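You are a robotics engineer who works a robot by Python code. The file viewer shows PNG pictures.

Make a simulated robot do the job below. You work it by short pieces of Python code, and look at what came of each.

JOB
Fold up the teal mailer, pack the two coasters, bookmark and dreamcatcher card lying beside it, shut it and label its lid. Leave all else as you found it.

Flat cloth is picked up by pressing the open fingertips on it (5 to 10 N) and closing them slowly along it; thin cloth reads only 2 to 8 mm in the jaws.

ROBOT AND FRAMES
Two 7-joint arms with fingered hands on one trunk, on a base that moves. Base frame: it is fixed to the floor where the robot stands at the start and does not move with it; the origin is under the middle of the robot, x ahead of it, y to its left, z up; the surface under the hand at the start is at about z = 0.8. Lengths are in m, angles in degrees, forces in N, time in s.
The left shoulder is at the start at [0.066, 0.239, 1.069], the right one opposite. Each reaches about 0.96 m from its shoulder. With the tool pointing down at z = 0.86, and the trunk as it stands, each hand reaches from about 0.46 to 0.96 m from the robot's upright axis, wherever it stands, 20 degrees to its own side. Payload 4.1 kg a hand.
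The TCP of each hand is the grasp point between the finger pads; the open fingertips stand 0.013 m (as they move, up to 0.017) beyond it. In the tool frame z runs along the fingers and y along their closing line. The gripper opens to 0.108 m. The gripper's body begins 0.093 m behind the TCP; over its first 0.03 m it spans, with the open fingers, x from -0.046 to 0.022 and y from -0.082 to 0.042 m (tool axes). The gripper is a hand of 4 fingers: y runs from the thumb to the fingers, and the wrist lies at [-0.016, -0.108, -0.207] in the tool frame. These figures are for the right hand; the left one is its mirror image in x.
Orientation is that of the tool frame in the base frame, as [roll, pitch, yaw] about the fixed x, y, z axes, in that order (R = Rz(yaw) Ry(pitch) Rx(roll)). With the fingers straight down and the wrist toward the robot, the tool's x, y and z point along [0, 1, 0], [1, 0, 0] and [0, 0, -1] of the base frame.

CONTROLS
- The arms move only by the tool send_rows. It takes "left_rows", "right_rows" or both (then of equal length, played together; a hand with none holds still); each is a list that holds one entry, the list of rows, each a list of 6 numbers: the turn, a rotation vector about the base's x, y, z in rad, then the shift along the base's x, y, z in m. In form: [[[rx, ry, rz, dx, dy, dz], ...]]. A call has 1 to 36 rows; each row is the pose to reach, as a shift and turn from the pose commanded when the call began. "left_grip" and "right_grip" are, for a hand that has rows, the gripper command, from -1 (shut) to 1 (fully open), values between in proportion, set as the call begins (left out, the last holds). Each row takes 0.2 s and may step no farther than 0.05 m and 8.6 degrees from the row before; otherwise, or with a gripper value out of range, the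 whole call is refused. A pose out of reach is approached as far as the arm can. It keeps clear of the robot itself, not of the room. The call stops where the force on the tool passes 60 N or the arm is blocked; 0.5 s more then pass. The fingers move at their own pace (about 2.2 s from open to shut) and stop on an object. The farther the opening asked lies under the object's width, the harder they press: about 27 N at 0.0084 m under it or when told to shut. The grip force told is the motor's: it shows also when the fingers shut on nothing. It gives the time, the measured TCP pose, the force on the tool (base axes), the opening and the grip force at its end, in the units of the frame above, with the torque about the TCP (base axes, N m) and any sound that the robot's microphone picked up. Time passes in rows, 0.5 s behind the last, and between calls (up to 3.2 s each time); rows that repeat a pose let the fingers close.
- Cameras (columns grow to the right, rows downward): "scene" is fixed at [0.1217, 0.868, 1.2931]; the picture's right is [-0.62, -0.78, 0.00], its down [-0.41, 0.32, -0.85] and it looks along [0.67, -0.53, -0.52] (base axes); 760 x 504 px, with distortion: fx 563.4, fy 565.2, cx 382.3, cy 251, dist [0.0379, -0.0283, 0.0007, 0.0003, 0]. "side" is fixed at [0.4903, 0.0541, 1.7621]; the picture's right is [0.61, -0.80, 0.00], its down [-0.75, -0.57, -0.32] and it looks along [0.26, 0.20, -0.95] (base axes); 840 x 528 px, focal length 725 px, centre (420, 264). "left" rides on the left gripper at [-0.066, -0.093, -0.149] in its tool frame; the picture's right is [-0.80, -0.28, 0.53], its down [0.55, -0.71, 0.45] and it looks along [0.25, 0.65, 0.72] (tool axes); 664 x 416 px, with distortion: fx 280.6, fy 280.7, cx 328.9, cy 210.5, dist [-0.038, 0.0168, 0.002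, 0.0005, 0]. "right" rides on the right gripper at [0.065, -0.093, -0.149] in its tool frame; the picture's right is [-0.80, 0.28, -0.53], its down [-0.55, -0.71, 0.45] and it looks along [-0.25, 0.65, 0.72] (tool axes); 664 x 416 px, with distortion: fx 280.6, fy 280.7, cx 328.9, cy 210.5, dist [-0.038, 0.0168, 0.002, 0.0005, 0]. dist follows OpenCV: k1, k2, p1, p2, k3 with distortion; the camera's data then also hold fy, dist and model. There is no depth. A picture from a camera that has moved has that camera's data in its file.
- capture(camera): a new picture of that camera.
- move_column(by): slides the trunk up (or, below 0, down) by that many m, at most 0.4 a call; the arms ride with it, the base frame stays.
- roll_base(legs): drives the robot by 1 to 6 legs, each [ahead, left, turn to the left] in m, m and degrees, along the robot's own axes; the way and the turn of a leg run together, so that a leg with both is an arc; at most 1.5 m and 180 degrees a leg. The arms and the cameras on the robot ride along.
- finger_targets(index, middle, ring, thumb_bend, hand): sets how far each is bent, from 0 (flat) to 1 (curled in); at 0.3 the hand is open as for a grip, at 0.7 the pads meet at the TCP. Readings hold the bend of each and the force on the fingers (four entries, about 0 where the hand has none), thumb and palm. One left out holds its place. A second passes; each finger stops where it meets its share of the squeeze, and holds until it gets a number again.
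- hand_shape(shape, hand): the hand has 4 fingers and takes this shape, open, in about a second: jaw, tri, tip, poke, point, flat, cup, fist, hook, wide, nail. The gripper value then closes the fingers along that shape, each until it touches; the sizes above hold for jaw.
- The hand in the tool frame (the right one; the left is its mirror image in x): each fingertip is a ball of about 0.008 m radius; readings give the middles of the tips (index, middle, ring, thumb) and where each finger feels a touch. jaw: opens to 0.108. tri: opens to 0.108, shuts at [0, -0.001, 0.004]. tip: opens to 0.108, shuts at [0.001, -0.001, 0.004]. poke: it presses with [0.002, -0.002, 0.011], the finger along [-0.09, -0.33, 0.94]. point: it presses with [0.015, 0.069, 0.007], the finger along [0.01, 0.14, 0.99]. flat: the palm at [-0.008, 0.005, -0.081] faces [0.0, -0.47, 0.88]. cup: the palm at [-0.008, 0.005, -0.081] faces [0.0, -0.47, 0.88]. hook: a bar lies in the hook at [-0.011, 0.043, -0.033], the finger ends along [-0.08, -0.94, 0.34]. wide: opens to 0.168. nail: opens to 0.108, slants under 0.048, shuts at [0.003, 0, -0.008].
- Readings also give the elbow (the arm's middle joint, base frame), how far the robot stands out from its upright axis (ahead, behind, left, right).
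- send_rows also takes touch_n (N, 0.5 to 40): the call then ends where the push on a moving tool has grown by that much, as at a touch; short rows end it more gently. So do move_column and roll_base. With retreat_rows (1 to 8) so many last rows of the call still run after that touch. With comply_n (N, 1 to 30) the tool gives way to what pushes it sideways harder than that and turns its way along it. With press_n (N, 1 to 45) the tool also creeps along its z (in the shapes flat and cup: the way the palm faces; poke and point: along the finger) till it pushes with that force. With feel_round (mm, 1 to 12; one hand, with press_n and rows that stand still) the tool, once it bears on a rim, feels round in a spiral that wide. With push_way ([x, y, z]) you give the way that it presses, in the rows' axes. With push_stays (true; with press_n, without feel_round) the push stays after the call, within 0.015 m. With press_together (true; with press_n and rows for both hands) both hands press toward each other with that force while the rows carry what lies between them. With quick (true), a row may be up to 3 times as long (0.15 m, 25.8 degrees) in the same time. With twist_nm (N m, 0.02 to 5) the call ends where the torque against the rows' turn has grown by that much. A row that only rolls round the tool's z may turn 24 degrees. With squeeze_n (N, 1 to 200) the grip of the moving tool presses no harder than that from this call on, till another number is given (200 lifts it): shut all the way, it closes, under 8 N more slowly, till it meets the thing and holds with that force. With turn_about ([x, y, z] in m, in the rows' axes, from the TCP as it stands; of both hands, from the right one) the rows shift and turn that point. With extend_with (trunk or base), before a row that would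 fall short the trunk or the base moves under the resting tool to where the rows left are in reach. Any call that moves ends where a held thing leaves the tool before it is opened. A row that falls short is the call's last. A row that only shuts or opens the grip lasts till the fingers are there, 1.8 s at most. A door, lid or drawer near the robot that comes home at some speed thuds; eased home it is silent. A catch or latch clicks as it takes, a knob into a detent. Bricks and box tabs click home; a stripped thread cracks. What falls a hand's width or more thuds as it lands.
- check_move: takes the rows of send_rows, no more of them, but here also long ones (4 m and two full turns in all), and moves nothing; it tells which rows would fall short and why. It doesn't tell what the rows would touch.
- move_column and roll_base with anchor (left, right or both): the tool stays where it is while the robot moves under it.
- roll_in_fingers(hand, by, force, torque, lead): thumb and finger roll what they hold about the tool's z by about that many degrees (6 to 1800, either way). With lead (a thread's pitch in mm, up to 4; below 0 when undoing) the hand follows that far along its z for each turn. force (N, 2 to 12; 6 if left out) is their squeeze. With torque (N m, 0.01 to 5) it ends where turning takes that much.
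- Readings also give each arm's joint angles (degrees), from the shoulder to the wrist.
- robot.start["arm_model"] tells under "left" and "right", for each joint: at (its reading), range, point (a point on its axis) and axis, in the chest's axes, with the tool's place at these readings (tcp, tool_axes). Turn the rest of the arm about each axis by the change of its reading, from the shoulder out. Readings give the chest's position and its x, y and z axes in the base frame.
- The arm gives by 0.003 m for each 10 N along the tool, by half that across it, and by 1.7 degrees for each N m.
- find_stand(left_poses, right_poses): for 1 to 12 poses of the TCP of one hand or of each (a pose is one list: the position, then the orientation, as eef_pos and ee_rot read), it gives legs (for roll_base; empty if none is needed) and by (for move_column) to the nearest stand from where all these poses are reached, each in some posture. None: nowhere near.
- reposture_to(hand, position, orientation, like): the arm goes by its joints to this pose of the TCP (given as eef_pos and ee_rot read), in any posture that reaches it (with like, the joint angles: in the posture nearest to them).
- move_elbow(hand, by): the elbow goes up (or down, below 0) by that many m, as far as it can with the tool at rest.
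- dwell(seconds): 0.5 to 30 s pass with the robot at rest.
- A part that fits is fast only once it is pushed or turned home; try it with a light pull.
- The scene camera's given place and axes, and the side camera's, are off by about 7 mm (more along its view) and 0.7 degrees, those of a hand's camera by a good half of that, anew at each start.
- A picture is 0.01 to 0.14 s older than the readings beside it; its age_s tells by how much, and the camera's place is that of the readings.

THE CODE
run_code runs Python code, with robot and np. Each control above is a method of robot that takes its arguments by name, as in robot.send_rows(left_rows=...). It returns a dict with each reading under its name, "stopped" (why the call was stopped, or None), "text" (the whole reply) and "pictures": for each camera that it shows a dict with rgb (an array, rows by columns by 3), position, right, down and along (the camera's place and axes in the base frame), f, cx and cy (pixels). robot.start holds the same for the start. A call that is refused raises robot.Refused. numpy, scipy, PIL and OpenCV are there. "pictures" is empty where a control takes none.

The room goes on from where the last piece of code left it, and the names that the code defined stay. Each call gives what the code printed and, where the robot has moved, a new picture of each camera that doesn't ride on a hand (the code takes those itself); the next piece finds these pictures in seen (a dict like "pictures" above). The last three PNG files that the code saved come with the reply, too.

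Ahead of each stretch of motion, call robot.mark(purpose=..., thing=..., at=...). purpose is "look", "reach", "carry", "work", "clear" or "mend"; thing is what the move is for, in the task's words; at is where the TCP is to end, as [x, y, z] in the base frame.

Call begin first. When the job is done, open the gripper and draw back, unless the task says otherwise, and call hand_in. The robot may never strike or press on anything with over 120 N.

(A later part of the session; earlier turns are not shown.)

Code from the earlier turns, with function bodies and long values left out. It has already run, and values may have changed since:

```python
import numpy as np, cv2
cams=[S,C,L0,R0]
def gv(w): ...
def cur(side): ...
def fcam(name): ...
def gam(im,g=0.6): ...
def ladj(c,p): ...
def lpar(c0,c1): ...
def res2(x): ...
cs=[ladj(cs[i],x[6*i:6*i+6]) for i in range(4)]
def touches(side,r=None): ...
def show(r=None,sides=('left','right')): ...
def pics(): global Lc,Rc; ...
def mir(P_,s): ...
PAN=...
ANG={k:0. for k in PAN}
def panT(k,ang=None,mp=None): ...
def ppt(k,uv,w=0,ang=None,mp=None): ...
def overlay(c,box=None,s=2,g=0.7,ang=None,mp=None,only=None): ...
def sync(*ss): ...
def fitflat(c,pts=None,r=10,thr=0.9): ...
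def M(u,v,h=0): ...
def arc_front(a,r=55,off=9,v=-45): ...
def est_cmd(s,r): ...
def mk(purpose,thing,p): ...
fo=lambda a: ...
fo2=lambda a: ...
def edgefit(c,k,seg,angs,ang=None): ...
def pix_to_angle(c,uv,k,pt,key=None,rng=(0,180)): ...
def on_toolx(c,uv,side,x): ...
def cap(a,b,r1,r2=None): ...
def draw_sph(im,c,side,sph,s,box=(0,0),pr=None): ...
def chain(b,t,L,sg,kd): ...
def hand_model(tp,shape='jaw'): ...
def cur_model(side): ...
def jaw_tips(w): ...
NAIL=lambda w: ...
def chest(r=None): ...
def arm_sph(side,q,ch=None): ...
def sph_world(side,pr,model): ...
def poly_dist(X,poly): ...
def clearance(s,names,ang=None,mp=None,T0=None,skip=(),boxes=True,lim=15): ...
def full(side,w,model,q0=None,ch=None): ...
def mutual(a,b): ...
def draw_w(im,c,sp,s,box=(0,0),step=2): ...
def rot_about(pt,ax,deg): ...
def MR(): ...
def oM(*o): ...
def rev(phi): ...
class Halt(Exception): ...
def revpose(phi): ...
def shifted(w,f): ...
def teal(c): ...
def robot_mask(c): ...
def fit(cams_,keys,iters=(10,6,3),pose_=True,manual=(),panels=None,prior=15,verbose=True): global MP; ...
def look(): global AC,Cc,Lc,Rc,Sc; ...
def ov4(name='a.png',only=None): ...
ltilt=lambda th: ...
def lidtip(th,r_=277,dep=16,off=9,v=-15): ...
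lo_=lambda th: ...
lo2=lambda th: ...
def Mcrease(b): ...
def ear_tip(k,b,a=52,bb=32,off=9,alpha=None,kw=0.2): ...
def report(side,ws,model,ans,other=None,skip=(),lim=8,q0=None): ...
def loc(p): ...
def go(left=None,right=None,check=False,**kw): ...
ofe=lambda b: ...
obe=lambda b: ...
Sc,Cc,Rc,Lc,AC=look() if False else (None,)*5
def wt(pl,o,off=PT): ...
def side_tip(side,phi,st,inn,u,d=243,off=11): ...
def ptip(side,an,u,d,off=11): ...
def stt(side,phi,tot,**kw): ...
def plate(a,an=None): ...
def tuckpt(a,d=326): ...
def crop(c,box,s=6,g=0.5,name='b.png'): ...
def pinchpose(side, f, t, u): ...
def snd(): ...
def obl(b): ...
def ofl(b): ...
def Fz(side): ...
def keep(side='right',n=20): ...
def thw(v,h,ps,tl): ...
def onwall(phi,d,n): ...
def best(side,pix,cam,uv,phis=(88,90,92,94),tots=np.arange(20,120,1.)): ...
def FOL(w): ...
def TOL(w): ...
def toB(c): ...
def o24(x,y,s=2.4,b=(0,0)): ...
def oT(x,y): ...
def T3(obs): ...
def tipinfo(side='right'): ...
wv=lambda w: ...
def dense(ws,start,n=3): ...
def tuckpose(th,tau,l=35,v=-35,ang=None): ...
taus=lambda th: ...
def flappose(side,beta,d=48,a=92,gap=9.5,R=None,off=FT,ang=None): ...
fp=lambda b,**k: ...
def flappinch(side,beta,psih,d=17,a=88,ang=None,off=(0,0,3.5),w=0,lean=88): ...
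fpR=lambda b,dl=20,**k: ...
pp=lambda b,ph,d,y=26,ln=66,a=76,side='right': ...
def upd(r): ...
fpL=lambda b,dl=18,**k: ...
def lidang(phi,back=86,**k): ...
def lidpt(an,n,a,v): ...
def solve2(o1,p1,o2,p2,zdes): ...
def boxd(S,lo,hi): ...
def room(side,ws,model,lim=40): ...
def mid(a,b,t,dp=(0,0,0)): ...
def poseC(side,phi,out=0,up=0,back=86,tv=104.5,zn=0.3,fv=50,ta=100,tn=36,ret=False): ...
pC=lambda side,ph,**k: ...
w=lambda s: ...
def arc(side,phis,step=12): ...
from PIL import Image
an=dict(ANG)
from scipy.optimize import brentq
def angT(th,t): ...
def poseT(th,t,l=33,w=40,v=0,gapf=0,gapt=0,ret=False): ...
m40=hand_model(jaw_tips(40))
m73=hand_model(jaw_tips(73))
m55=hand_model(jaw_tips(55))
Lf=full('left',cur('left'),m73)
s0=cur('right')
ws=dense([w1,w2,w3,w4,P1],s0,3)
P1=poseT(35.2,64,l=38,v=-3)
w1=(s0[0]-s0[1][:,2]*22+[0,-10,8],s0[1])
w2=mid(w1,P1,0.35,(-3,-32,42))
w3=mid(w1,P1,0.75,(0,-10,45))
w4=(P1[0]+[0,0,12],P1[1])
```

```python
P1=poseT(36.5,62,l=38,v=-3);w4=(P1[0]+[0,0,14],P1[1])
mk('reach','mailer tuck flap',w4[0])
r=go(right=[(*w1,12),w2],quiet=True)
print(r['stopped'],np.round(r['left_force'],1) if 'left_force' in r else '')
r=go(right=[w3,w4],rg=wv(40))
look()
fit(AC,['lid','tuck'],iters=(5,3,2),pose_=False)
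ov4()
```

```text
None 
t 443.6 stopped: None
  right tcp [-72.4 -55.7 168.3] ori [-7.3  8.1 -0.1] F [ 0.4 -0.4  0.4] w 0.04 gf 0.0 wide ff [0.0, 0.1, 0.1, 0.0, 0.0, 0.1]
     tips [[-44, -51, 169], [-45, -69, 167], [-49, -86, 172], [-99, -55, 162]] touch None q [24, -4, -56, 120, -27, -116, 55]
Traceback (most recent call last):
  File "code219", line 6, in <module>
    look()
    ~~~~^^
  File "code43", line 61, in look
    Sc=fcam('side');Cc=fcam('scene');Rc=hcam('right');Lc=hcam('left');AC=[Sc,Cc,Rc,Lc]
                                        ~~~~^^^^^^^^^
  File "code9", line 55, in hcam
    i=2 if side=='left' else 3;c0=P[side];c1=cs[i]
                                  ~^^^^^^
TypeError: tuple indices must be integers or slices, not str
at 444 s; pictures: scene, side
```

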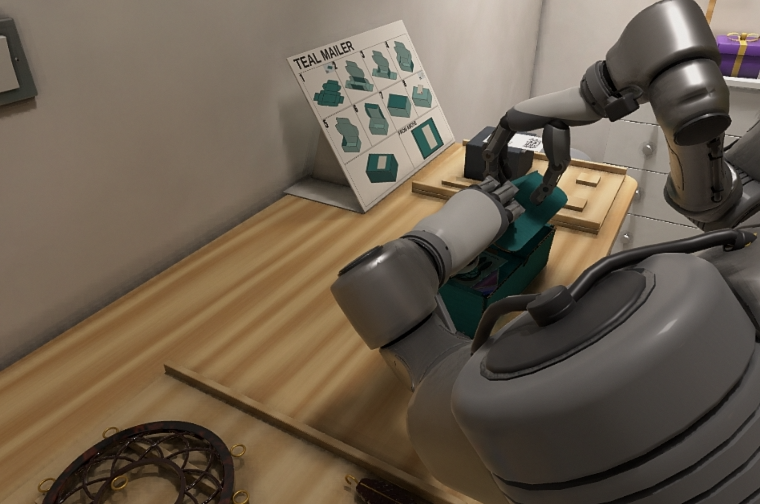

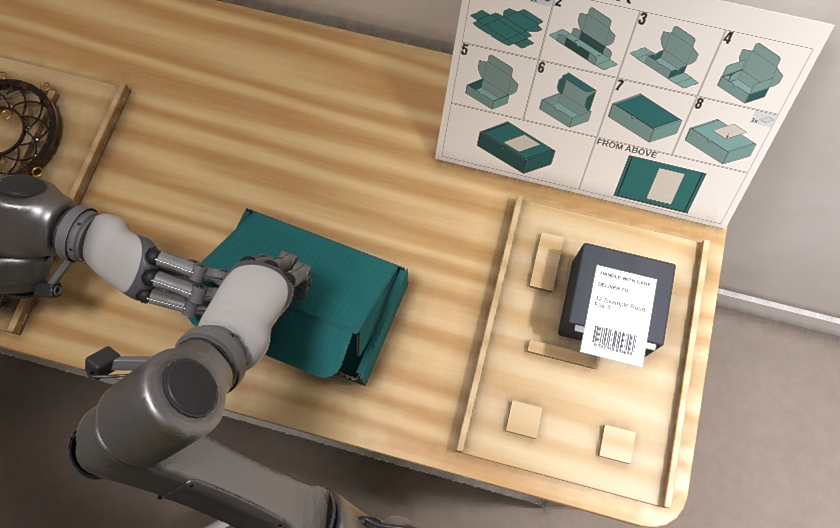

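```python
for i in range(4):
    print(np.round(cams[i]['position'],4),np.round(cs[i]['position'],4),np.round(cams[i]['along'],3),np.round(cs[i]['along'],3))
for s in('left','right'):print(s,np.round(robot.start['pictures'][s]['position'],4),np.round(robot.start['pictures'][s]['along'],3))
P={'side':cams[0],'scene':cams[1],'left':cams[2],'right':cams[3]}
look()
fit(AC,['lid','tuck'],iters=(8,5,3,2),pose_=True)
ov4()
show()
```

```text
[0.5 0.1 1.8] [0.5 0.1 1.8] [ 0.3  0.2 -0.9] [ 0.2  0.2 -0.9]
[0.1 0.9 1.3] [0.1 0.9 1.3] [ 0.7 -0.5 -0.5] [ 0.7 -0.5 -0.5]
[0.3 0.4 1.1] [0.3 0.4 1.1] [ 0.6  0.2 -0.7] [ 0.6  0.2 -0.7]
[0.5 0.  1.1] [0.5 0.  1.1] [ 0.6 -0.2 -0.7] [ 0.6 -0.2 -0.7]
left [0.3 0.4 1.1] [ 0.6  0.2 -0.7]
right [0.5 0.  1.1] [ 0.6 -0.2 -0.7]
MP [-19.4 -63.6  -6.5] {'lid': (54.4, 79), 'tuck': (61.9, 69)} n 734 med 0.43
t 443.6 stopped: None
  left tcp [-55.8  22.3 127.5] ori [-124.3   42.4   38.5] F [-0.3  2.1  0.9] w 0.0726 gf 0.6 jaw ff [1.2, 0.8, 0.1, 0.1, 1.2, 0.0]
     tips [[-81, -7, 151], [-65, -8, 158], [-48, -4, 165], [-32, 47, 99]] touch [[-78.8, -7.5, 145.5], [-62.1, -8.3, 153.1], None, [-32.6, 39.5, 99.3]] q [38, 63, -78, 100, 0, 48, 19]
  right tcp [-72.4 -55.7 168.3] ori [-7.3  8.1 -0.1] F [ 0.4 -0.4  0.4] w 0.04 gf 0.0 wide ff [0.0, 0.1, 0.1, 0.0, 0.0, 0.1]
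     tips [[-44, -51, 169], [-45, -69, 167], [-49, -86, 172], [-99, -55, 162]] touch None q [24, -4, -56, 120, -27, -116, 55]
at 444 s; pictures: a.png
```

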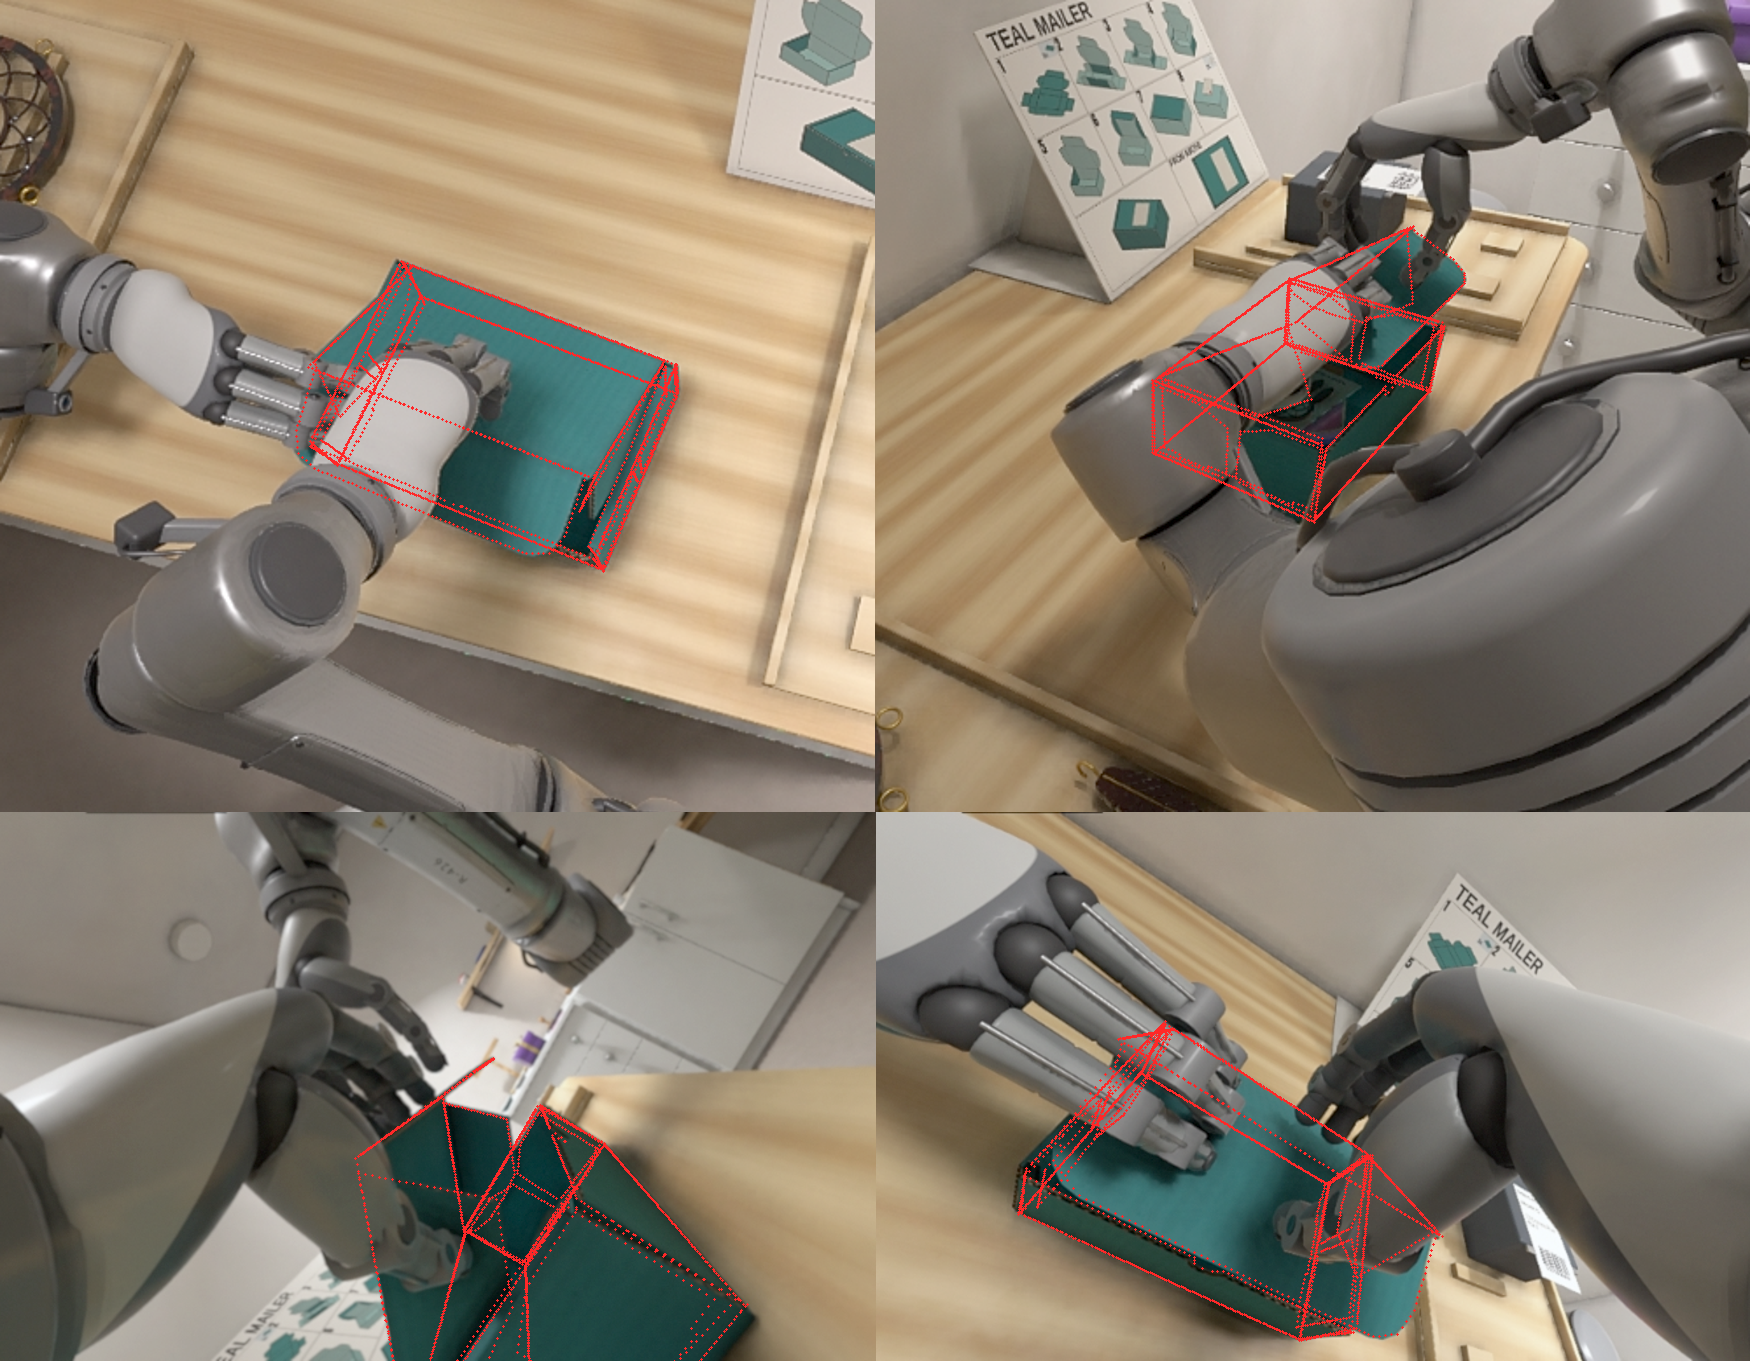

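```python
P1=poseT(35.7,65,l=38,v=-3)
mk('reach','mailer tuck flap',P1[0])
r=go(right=[(*P1,8)])
Rf=full('right',cur('right'),m40)
sL=cur('left');l1=(sL[0]-sL[1][:,2]*22+[0,10,8],sL[1])
tpL=np.array(jaw_tips(73),float)*[-1,1,1]
for psi in(-90,-95,-98,-102):
  for tl in (0,20):
    R_=oM(psi,tl,0);q_=(MR().T@R_@tpL.T).T;print(psi,tl,q_.round(0).tolist())
print(loc(ppt('back',(120,0),-1.5,ANG)[0]))
```

```text
t 444.6 stopped: None
  right tcp [-71.9 -59.2 151. ] ori [-6.4 10.8  0.2] F [-0.1  0.7  1.5] w 0.0402 gf 0.1 wide ff [0.1, 0.6, 0.0, 0.1, 1.2, 0.0]
     tips [[-43, -54, 153], [-44, -72, 151], [-48, -89, 156], [-99, -59, 143]] touch [None, [-46.5, -68.4, 144.1], None, [-100.3, -54.5, 132.2]] q [22, 0, -60, 120, -28, -111, 58]
-90 0 [[-9.0, -44.0, -4.0], [10.0, -45.0, -4.0], [28.0, -45.0, 0.0], [4.0, 44.0, -2.0]]
-90 20 [[-9.0, -43.0, 11.0], [10.0, -43.0, 11.0], [28.0, -42.0, 15.0], [4.0, 41.0, -17.0]]
-95 0 [[-13.0, -43.0, -4.0], [6.0, -45.0, -4.0], [24.0, -47.0, 0.0], [8.0, 44.0, -2.0]]
-95 20 [[-13.0, -42.0, 11.0], [6.0, -44.0, 11.0], [24.0, -44.0, 15.0], [8.0, 40.0, -17.0]]
-98 0 [[-15.0, -42.0, -4.0], [4.0, -45.0, -4.0], [22.0, -48.0, 0.0], [11.0, 43.0, -2.0]]
-98 20 [[-15.0, -41.0, 11.0], [4.0, -44.0, 11.0], [22.0, -45.0, 15.0], [10.0, 40.0, -17.0]]
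-102 0 [[-18.0, -41.0, -4.0], [1.0, -46.0, -4.0], [18.0, -49.0, 0.0], [13.0, 42.0, -2.0]]
-102 20 [[-18.0, -40.0, 11.0], [1.0, -44.0, 11.0], [19.0, -47.0, 15.0], [13.0, 39.0, -17.0]]
[76.3  0.  46. ]
at 445 s; pictures: scene, side
```

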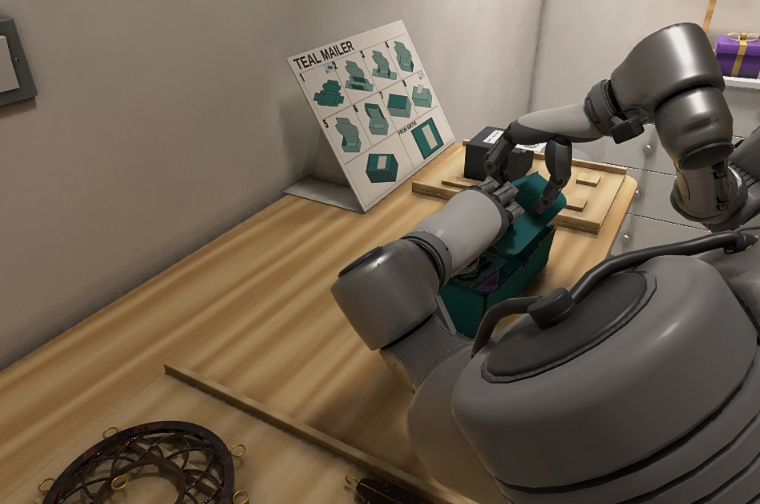

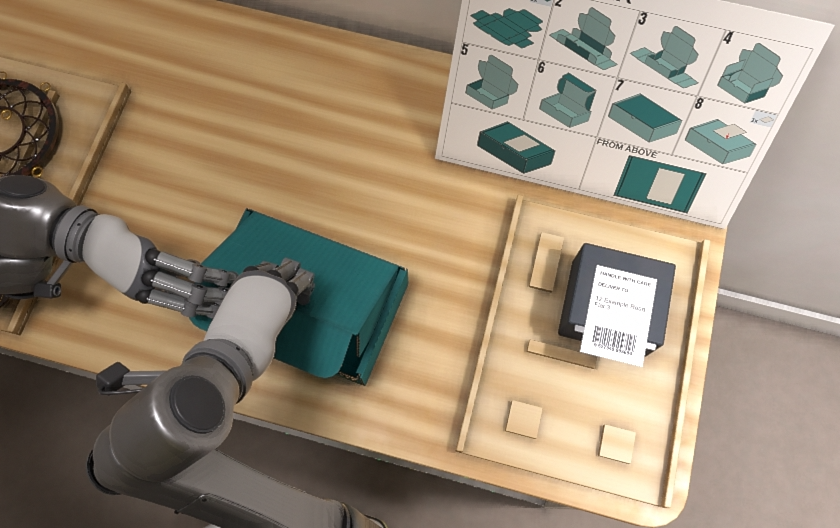

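```python
RBk=oM(-82,15,-10);q_=(MR().T@RBk@tpL.T).T;print(q_.round(1))
pb=M(76.5+8+1.5-min(q_[0,0],q_[3,0]),5,0);pb[2]=50;PB=(pb,RBk)
l2=mid(l1,PB,0.45,(15,40,45))
l3=(PB[0]+MR()@np.array([14,10,45.]),mid(l1,PB,0.9)[1])
l4=(PB[0]+MR()@np.array([6,0,5.]),RBk)
ws=dense([l1,l2,l3,l4,PB],sL,3)
report('left',ws,m73,angT(35.7,65),other=Rf,lim=14)
room('left',ws[2::3],m73)
go(left=[l1,l2,l3,l4,PB],check=True)
Lf=full('left',PB,m73)
TT=[(34.5,72),(33,80),(31.5,90),(30,99),(28.5,106),(25,105),(22,103),(20.5,101)]
report('right',[poseT(a,b,l=38,v=-3) for a,b in TT],m40,[angT(a,b) for a,b in TT],other=Lf,lim=12)
```

```text
[[ -3.5 -43.9   9. ]
 [ 15.3 -42.7   6. ]
 [ 33.5 -40.    6.8]
 [ -2.   41.9 -14.5]]
0 [-56  30 133] {'middletip/lid': 7, 'ringtip/lid': 13, 'indextip/tuck': 5, 'middletip/tuck': 5, 'ringtip/tuck': 13, 'thumbtip/lfL': 2} ('ringtip', 'index', 37) [99 50 20] 
1 [-58  39 140] {'middletip/lid': 13, 'indextip/tuck': 12, 'middletip/tuck': 12, 'thumbtip/lfL': 11} ('ringtip', 'index', 45) [100  51  20] 
2 [-59  48 147] {} ('ringtip', 'index', 53) [101  52  20] 
3 [-35  44 148] {'indextip/lid': 7, 'indextip/tuck': 6} ('middletip', 'index', 45) [99 48 29] 
4 [-10  40 148] {} ('middle', 'index', 40) [97 46 38] 
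5 [ 14  35 148] {} ('indextip', 'index', 45) [93 44 48] 
6 [ 38   4 131] {'thumbtip/lid': 10, 'thumbtip/lfL': 11} ('index', 'index', 45) [87 42 57] 
7 [ 61 -28 113] {'thumbtip/lid': 10} ('index', 'middle', 63) [80 41 65] 
8 [ 85 -60  95] {} ('index', 'middle', 89) [71 43 73] 
9 [ 82 -63  82] {'thumbtip/back': 14} ('index', 'middle', 89) [70 42 74] 
10 [ 79 -66  68] {'indextip/back': 11, 'thumb/back': 10, 'thumbtip/back': 11, 'indextip/lid': 11, 'thumb/lid': 10, 'thumbtip/lid': 12} ('index', 'middle', 90) [68 42 75] 
11 [ 76 -69  55] {'index/back': 12, 'indextip/back': 6, 'thumb/back': 7, 'thumbtip/back': 8, 'index/lid': 12, 'indextip/lid': 7, 'thumb/lid': 8} ('index', 'middle', 91) [67 42 76] 
12 [ 74 -69  53] {'index/back': 10, 'indextip/back': 4, 'thumb/back': 5, 'thumbtip/back': 6, 'index/lid': 9, 'indextip/lid': 5, 'thumb/lid': 7, 'thumbtip/lid': 14} ('index', 'middle', 90) [67 42 76] 
13 [ 72 -69  52] {'index/back': 7, 'indextip/back': 2, 'thumb/back': 3, 'thumbtip/back': 4, 'index/lid': 7, 'indextip/lid': 3, 'thumb/lid': 5, 'thumbtip/lid': 14} ('index', 'middle', 88) [68 41 76] 
14 [ 70 -69  50] {'index/back': 5, 'indextip/back': 0, 'thumb/back': 1, 'thumbtip/back': 2, 'index/lid': 4, 'indextip/lid': 1, 'thumb/lid': 3} ('index', 'middle', 87) [68 41 76] 
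0 [-59  48 147] {} [ 38  67 -78 101   0  52  20] [np.float64(0.0)]
1 [ 14  35 148] {} [ 58  64 -91  93  -3  44  48] [np.float64(0.0)]
2 [ 85 -60  95] {} [  74   42 -108   71   -2   42   73] [np.float64(0.0)]
3 [ 76 -69  55] {'table/thumbtip': 33} [  73   38 -111   67   -2   42   76] [np.float64(0.0)]
4 [ 70 -69  50] {'table/thumbtip': 28} [  73   38 -111   68   -2   41   76] [np.float64(0.0)]
12 rows: every row is in reach
0 [-73 -59 146] {'indextip/lid': -1, 'middletip/lid': -1, 'ringtip/lid': 2, 'indextip/tuck': 10, 'middletip/tuck': 11, 'ringtip/tuck': 9, 'thumbtip/tuck': -1} ('middle', 'index', 89) [ 119 -107   61] 
1 [-73 -59 140] {'indextip/lid': -1, 'middletip/lid': -1, 'ringtip/lid': 1, 'indextip/tuck': 12, 'ringtip/tuck': 10, 'thumbtip/tuck': -1} ('middle', 'index', 91) [ 118 -103   64] 
2 [-71 -59 133] {'indextip/lid': -1, 'middletip/lid': -1, 'ringtip/lid': 1, 'thumbtip/tuck': -1} ('middle', 'index', 91) [ 116 -100   68] 
3 [-69 -59 126] {'indextip/lid': -1, 'middletip/lid': -1, 'ringtip/lid': 1, 'thumbtip/tuck': -1} ('middle', 'index', 90) [114 -97  71] 
4 [-66 -59 121] {'indextip/lid': -1, 'middletip/lid': -1, 'ringtip/lid': 1, 'thumbtip/tuck': -2} ('middle', 'index', 87) [112 -96  73] 
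5 [-70 -59 114] {'indextip/lid': -1, 'middletip/lid': -1, 'ringtip/lid': 1, 'thumbtip/tuck': -1} ('middle', 'index', 93) [110 -94  77] 
6 [-73 -59 107] {'thumbtip/front': 11, 'indextip/lid': -1, 'middletip/lid': -1, 'ringtip/lid': 1, 'thumbtip/tuck': -2} ('middle', 'index', 98) [108 -93  80] 
7 [-75 -58 105] {'thumbtip/front': 8, 'indextip/lid': -1, 'middletip/lid': -1, 'ringtip/lid': 1, 'thumbtip/tuck': -2} ('middle', 'index', 101) [107 -93  81]
at 445 s; pictures: scene, side
```

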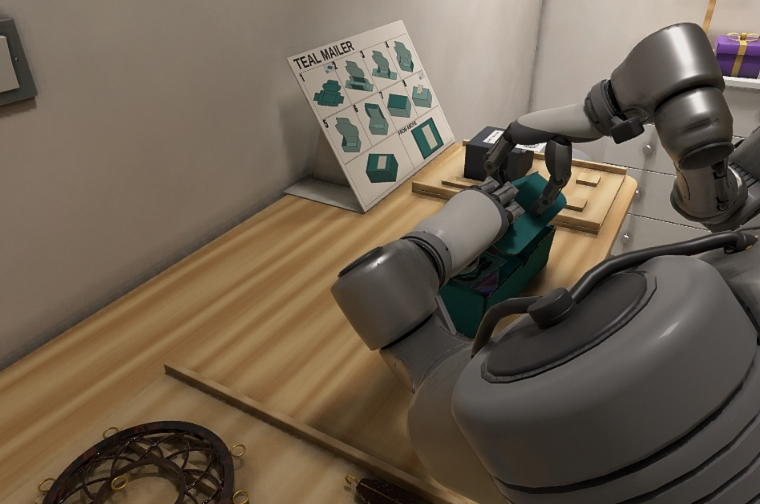

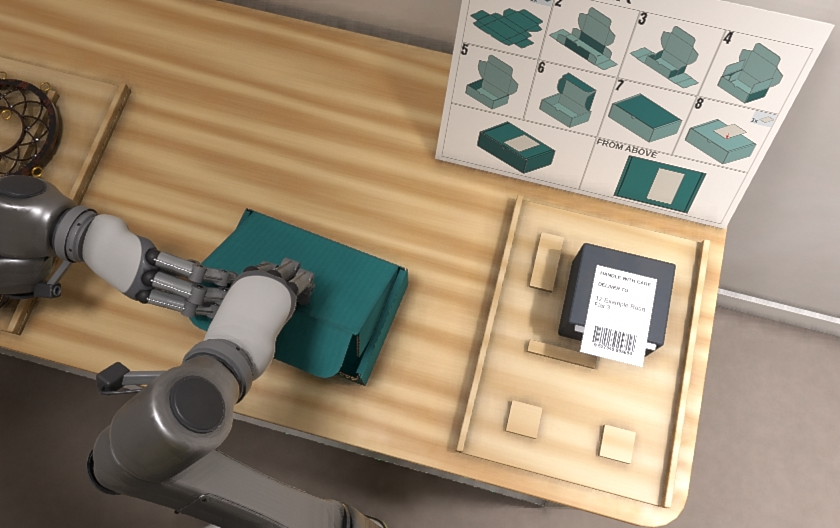

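```python
l1=(sL[0]-sL[1][:,2]*24+[0,16,12],sL[1])
l2=mid(l1,PB,0.45,(22,48,56))
l3=(PB[0]+MR()@np.array([18,12,48.]),mid(l1,PB,0.9)[1])
mk('reach','mailer back wall',PB[0])
r=go(left=[(*l1,14),l2,l3,l4,(*PB,5)])
show()
look()
fit(AC,['lid','tuck'],iters=(8,5,3,2),pose_=True)
ov4()
```

```text
t 448.3 stopped: None
  left tcp [ 69.6 -69.6  51.2] ori [-88.4  15.2  -9.8] F [ 0.   0.1 -0.2] w 0.0739 gf 0.0 jaw ff [0.0, 0.0, 0.1, 0.1, 0.0, 0.0]
     tips [[61, -113, 61], [79, -114, 57], [97, -114, 58], [73, -27, 36]] touch None q [73, 39, -110, 70, -4, 40, 77]
t 448.3 stopped: None
  left tcp [ 69.6 -69.6  51.2] ori [-88.4  15.2  -9.8] F [ 0.   0.1 -0.2] w 0.0739 gf 0.0 jaw ff [0.0, 0.0, 0.1, 0.1, 0.0, 0.0]
     tips [[61, -113, 61], [79, -114, 57], [97, -114, 58], [73, -27, 36]] touch None q [73, 39, -110, 70, -4, 40, 77]
  right tcp [-72.1 -59.6 150.8] ori [-6.4 10.7  0.2] F [-0.6  0.   1.3] w 0.0411 gf 0.1 wide ff [0.2, 0.2, 0.1, 0.0, 1.5, 0.0]
     tips [[-44, -55, 152], [-45, -73, 152], [-49, -89, 156], [-99, -59, 143]] touch [None, None, None, [-100.0, -55.5, 131.8]] q [23, 0, -60, 121, -28, -112, 57]
MP [-19.3 -61.6  -6.6] {'lid': (55.1, 194), 'tuck': (63.8, 76)} n 1003 med 0.7
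at 448 s; pictures: scene, side, a.png
```

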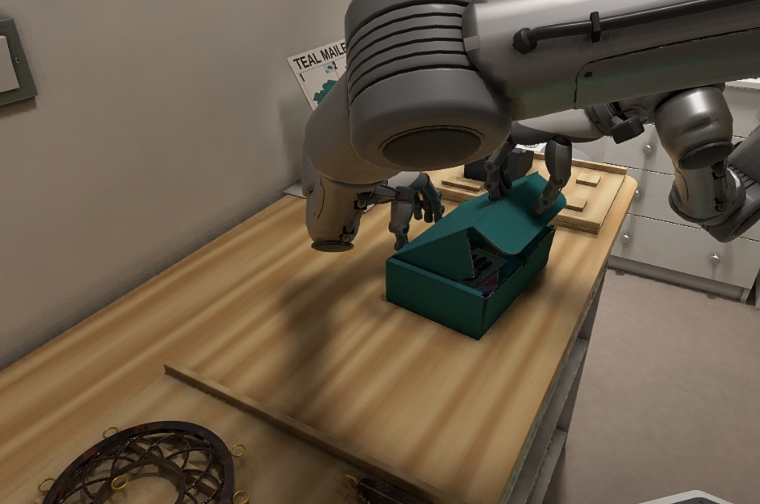

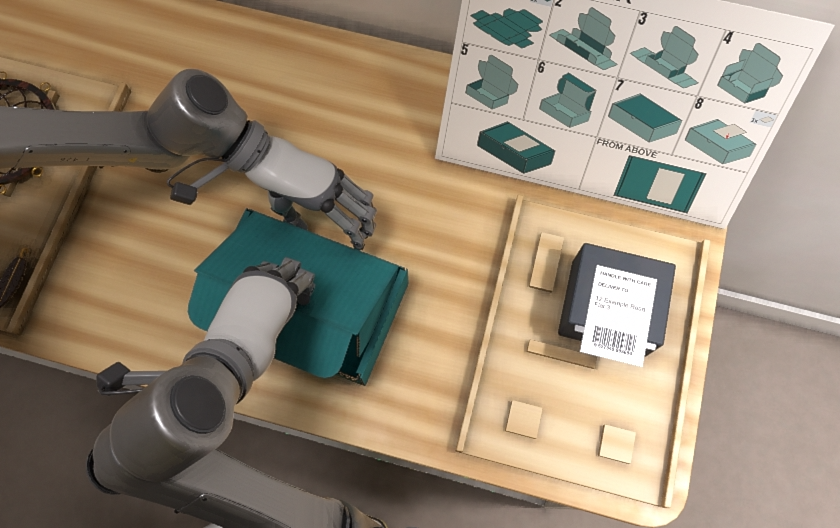

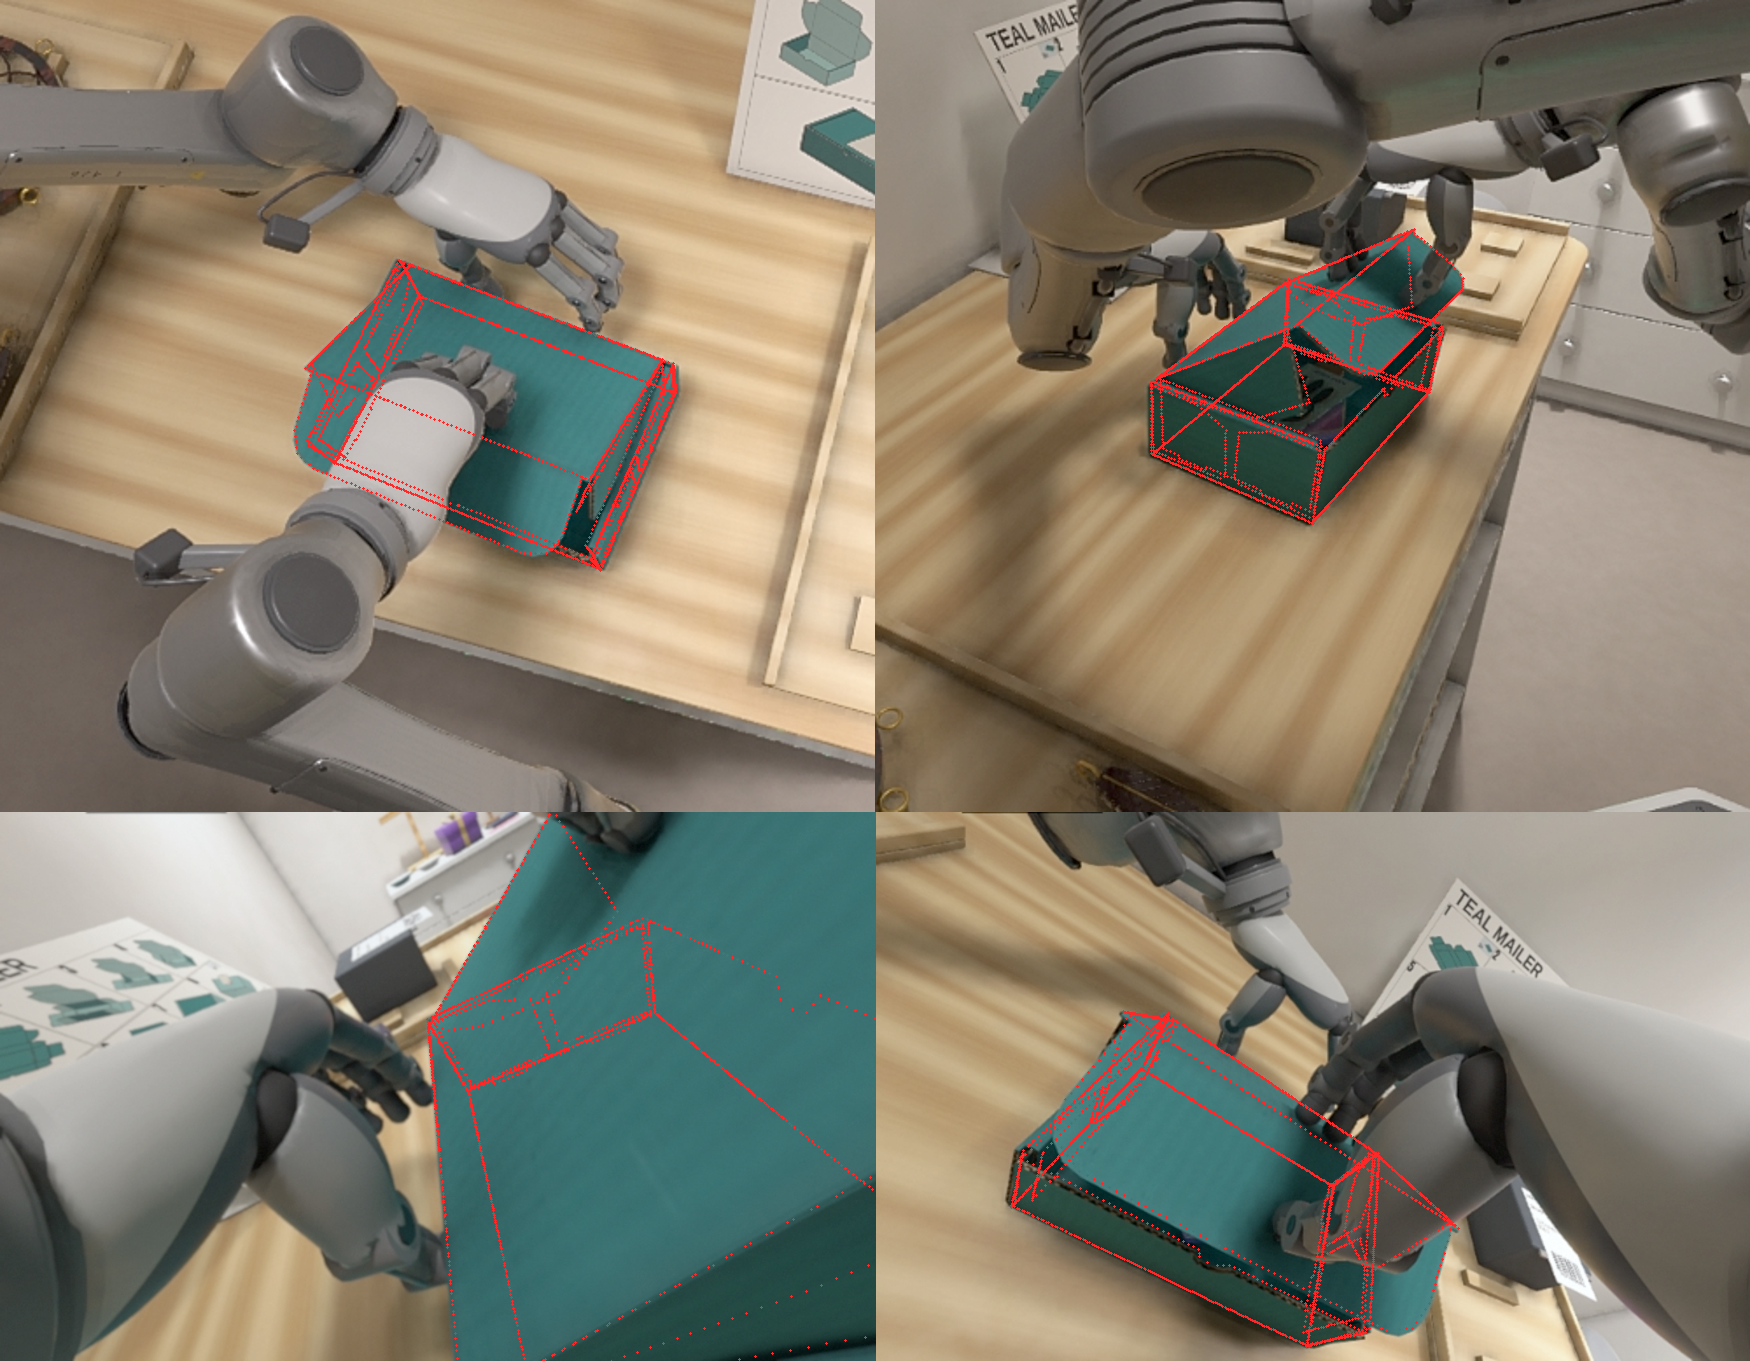

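```python
MP=np.array([-19.3,-62.5,-6.6])
TT=[(35,72),(34,80),(32.5,90),(31,99),(30,105)]
ws=[(*poseT(a,b,l=38,v=-3),8) for a,b in TT]
mk('work','mailer tuck flap',ws[-1][0])
r=go(right=ws,quiet=True)
show()
ANG.update(lid=61,tuck=100)
look()
fit(AC,['lid','tuck'],iters=(8,5,3,2),pose_=True)
ov4()
print('tip',loc(ppt('tuck',(351,0),0,ANG)[0]).round(1))
```

```text
t 449.7 stopped: None
  left tcp [ 69.3 -69.8  51.2] ori [-88.4  15.3  -9.9] F [ 1.   0.1 -0.2] w 0.074 gf 0.1 jaw ff [0.6, 0.0, 0.0, 0.0, 1.0, 0.0]
     tips [[61, -113, 61], [79, -114, 57], [96, -114, 58], [73, -27, 36]] touch [[54.6, -112.2, 60.4], None, None, [65.7, -15.1, 60.5]] q [72, 39, -110, 70, -4, 40, 77]
  right tcp [-67.  -58.  125.4] ori [-6.8 31.   0.3] F [-3.4  0.7  2.6] w 0.0412 gf 0.1 wide ff [0.0, 0.1, 0.1, 0.0, 4.1, 0.0]
     tips [[-41, -53, 137], [-42, -71, 137], [-47, -87, 139], [-90, -57, 108]] touch [None, None, None, [-84.4, -57.6, 105.6]] q [20, 8, -72, 114, -47, -98, 72]
MP [-16.7 -63.2  -7.2] {'lid': (61.4, 166), 'tuck': (91.5, 71)} n 956 med 0.7
tip [-80.   -0.   85.4]
at 450 s; pictures: scene, side, a.png
```

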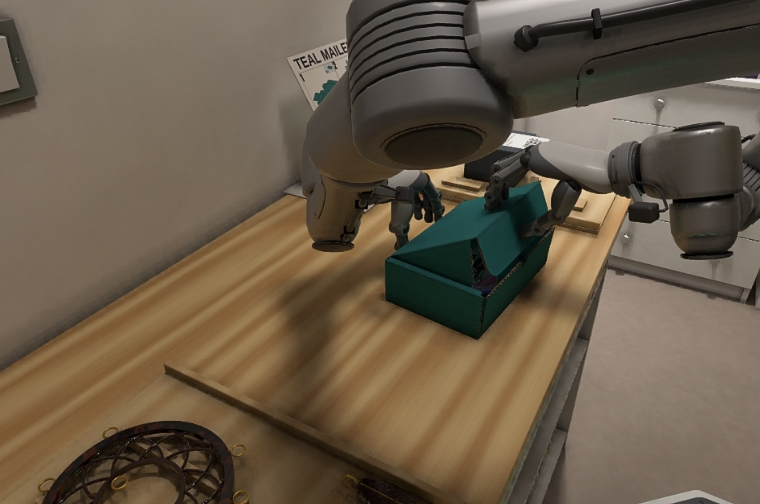

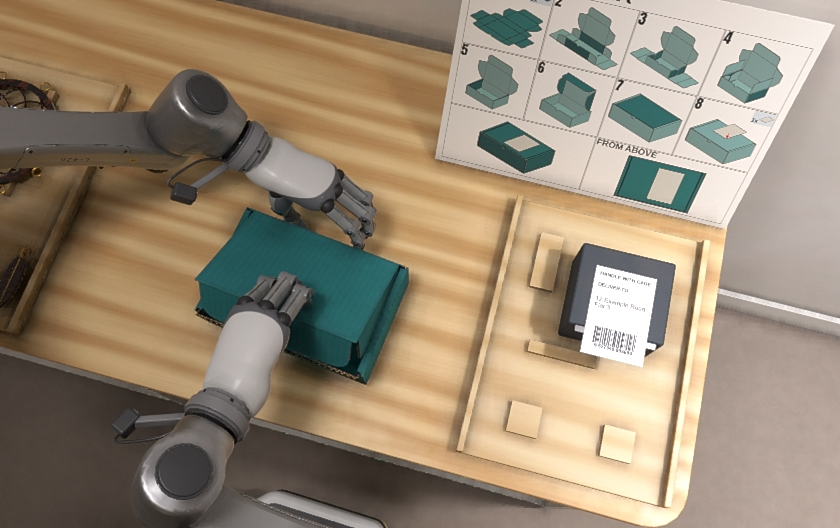

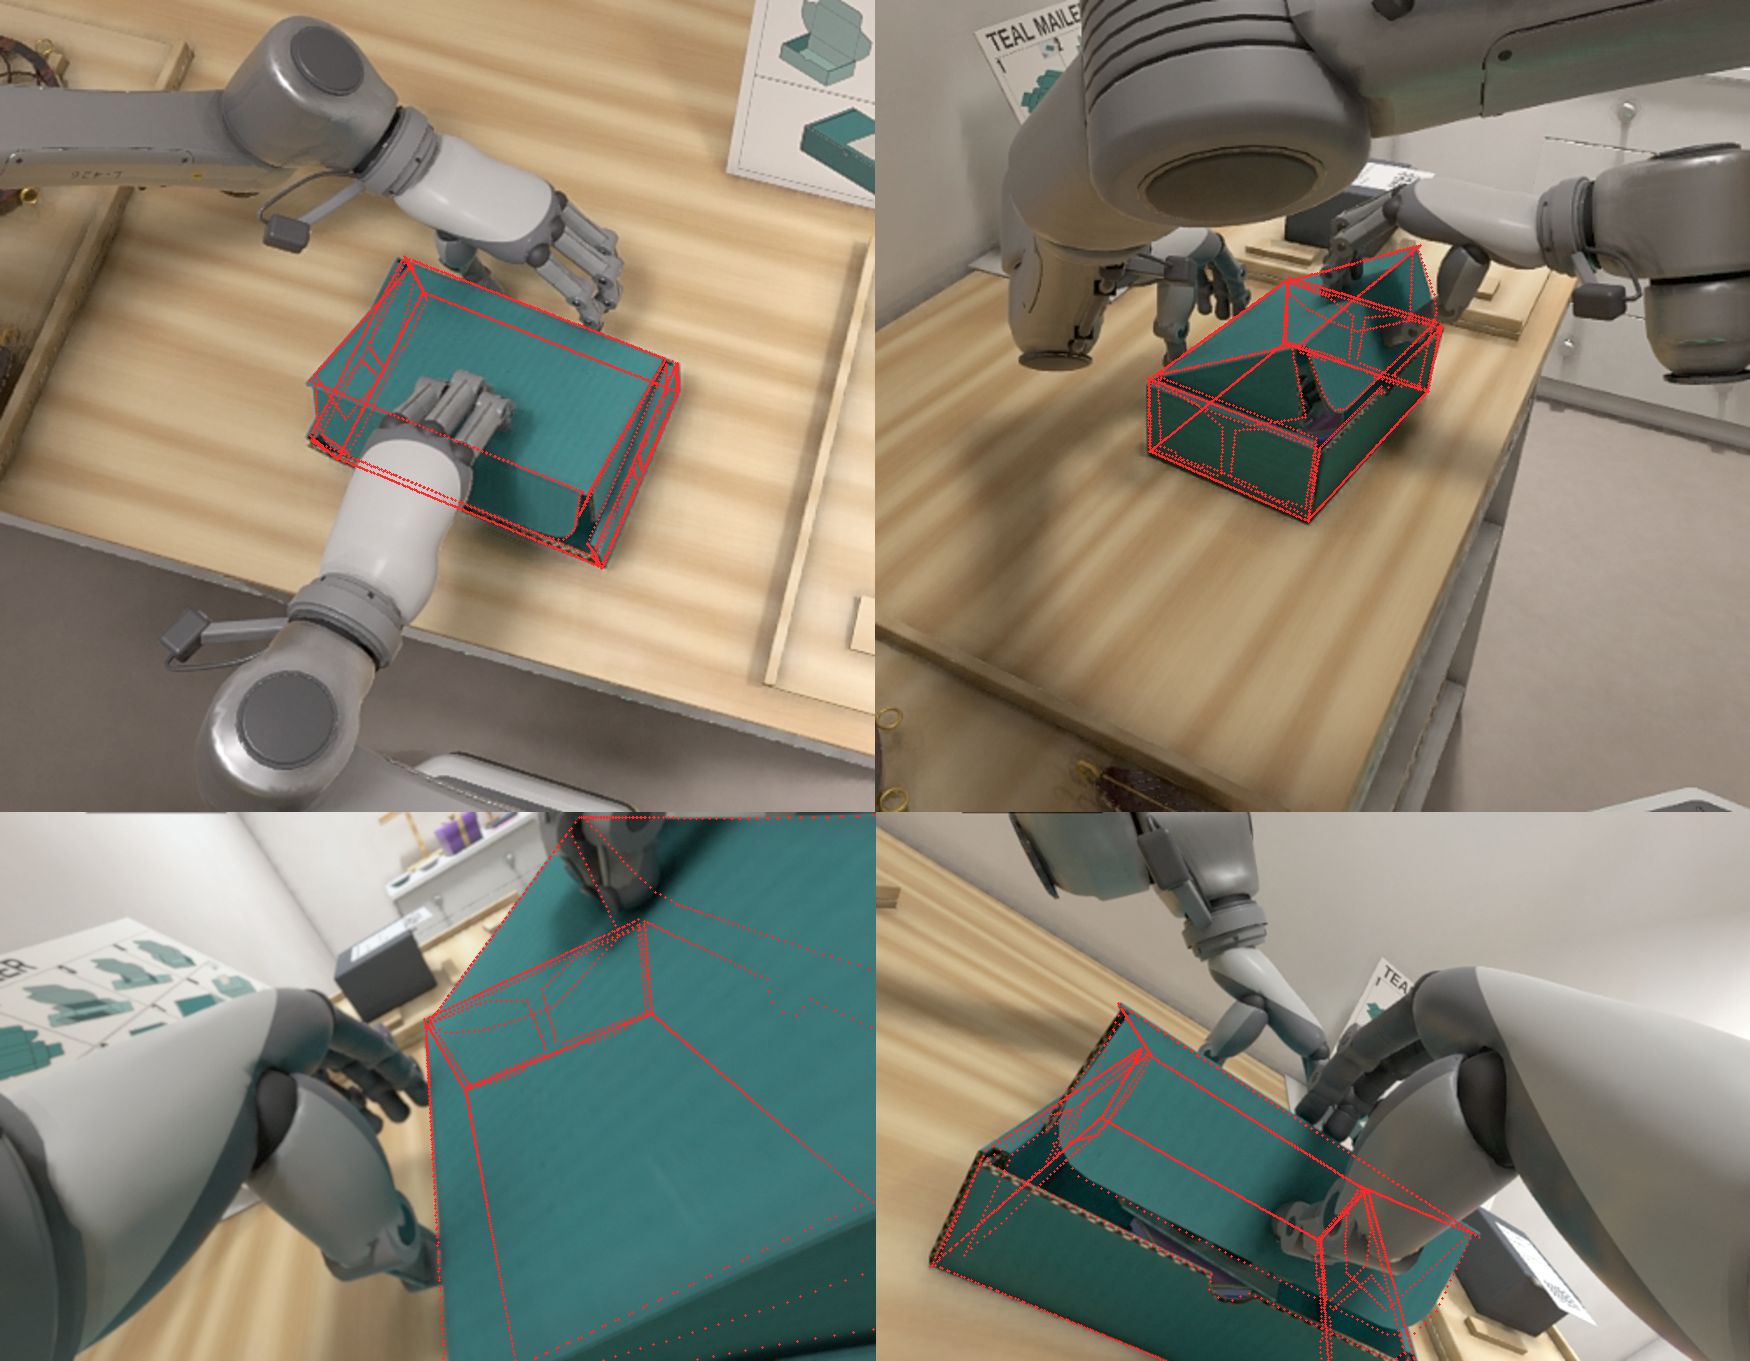

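```python
print('wall top inner',loc(ppt('front',(-143,50),1.5,ANG)[0]).round(1))
p,R=cur('right');U=MR()[:,0];H=np.array([0,0,1.])
mk('work','mailer tuck flap',p+8*U-5*H)
r=go(right=[(p+8*U-5*H,R,4)],quiet=True)
show()
ANG.update(lid=63,tuck=102)
look()
fit(AC,['lid','tuck','front'],iters=(8,5,3,2),pose_=True)
ov4()
print('tip',loc(ppt('tuck',(351,0),-1.5,ANG)[0]).round(1),'wall top inner',loc(ppt('front',(-143,50),1.5,ANG)[0]).round(1))
im=np.hstack([Rc['rgb'][100:416,20:520],Cc['rgb'][100:416,260:760]])
Image.fromarray(im).resize((2000,632),Image.LANCZOS).save('b.png')
```

```text
wall top inner [-76.1  50.   69. ]
t 450.8 stopped: None
  left tcp [ 69.3 -69.7  51.3] ori [-88.4  15.3  -9.9] F [ 3.1 -1.3 -0.6] w 0.0722 gf 0.0 jaw ff [1.1, 0.0, 0.0, 0.1, 1.6, 0.1]
     tips [[61, -113, 61], [79, -114, 57], [96, -114, 58], [72, -28, 37]] touch [[55.1, -112.8, 61.1], None, None, [65.9, -14.6, 60.4]] q [72, 39, -110, 70, -4, 40, 77]
  right tcp [-58.6 -58.9 121. ] ori [-6.9 31.   0.3] F [-4.4 -0.6  2.7] w 0.0429 gf 0.0 wide ff [0.0, 0.0, 0.0, 0.0, 4.7, 0.1]
     tips [[-32, -54, 132], [-33, -72, 132], [-39, -88, 135], [-82, -58, 103]] touch [None, None, None, [-75.5, -59.2, 103.1]] q [20, 8, -72, 113, -46, -96, 73]
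MP [-16.9 -60.8  -6.2] {'lid': (62.3, 163), 'tuck': (104.4, 63), 'front': (93.0, 95)} n 855 med 0.59
tip [-68.6   0.   78.3] wall top inner [-68.9  50.   68.8]
at 451 s; pictures: scene, side, a.png, b.png
```

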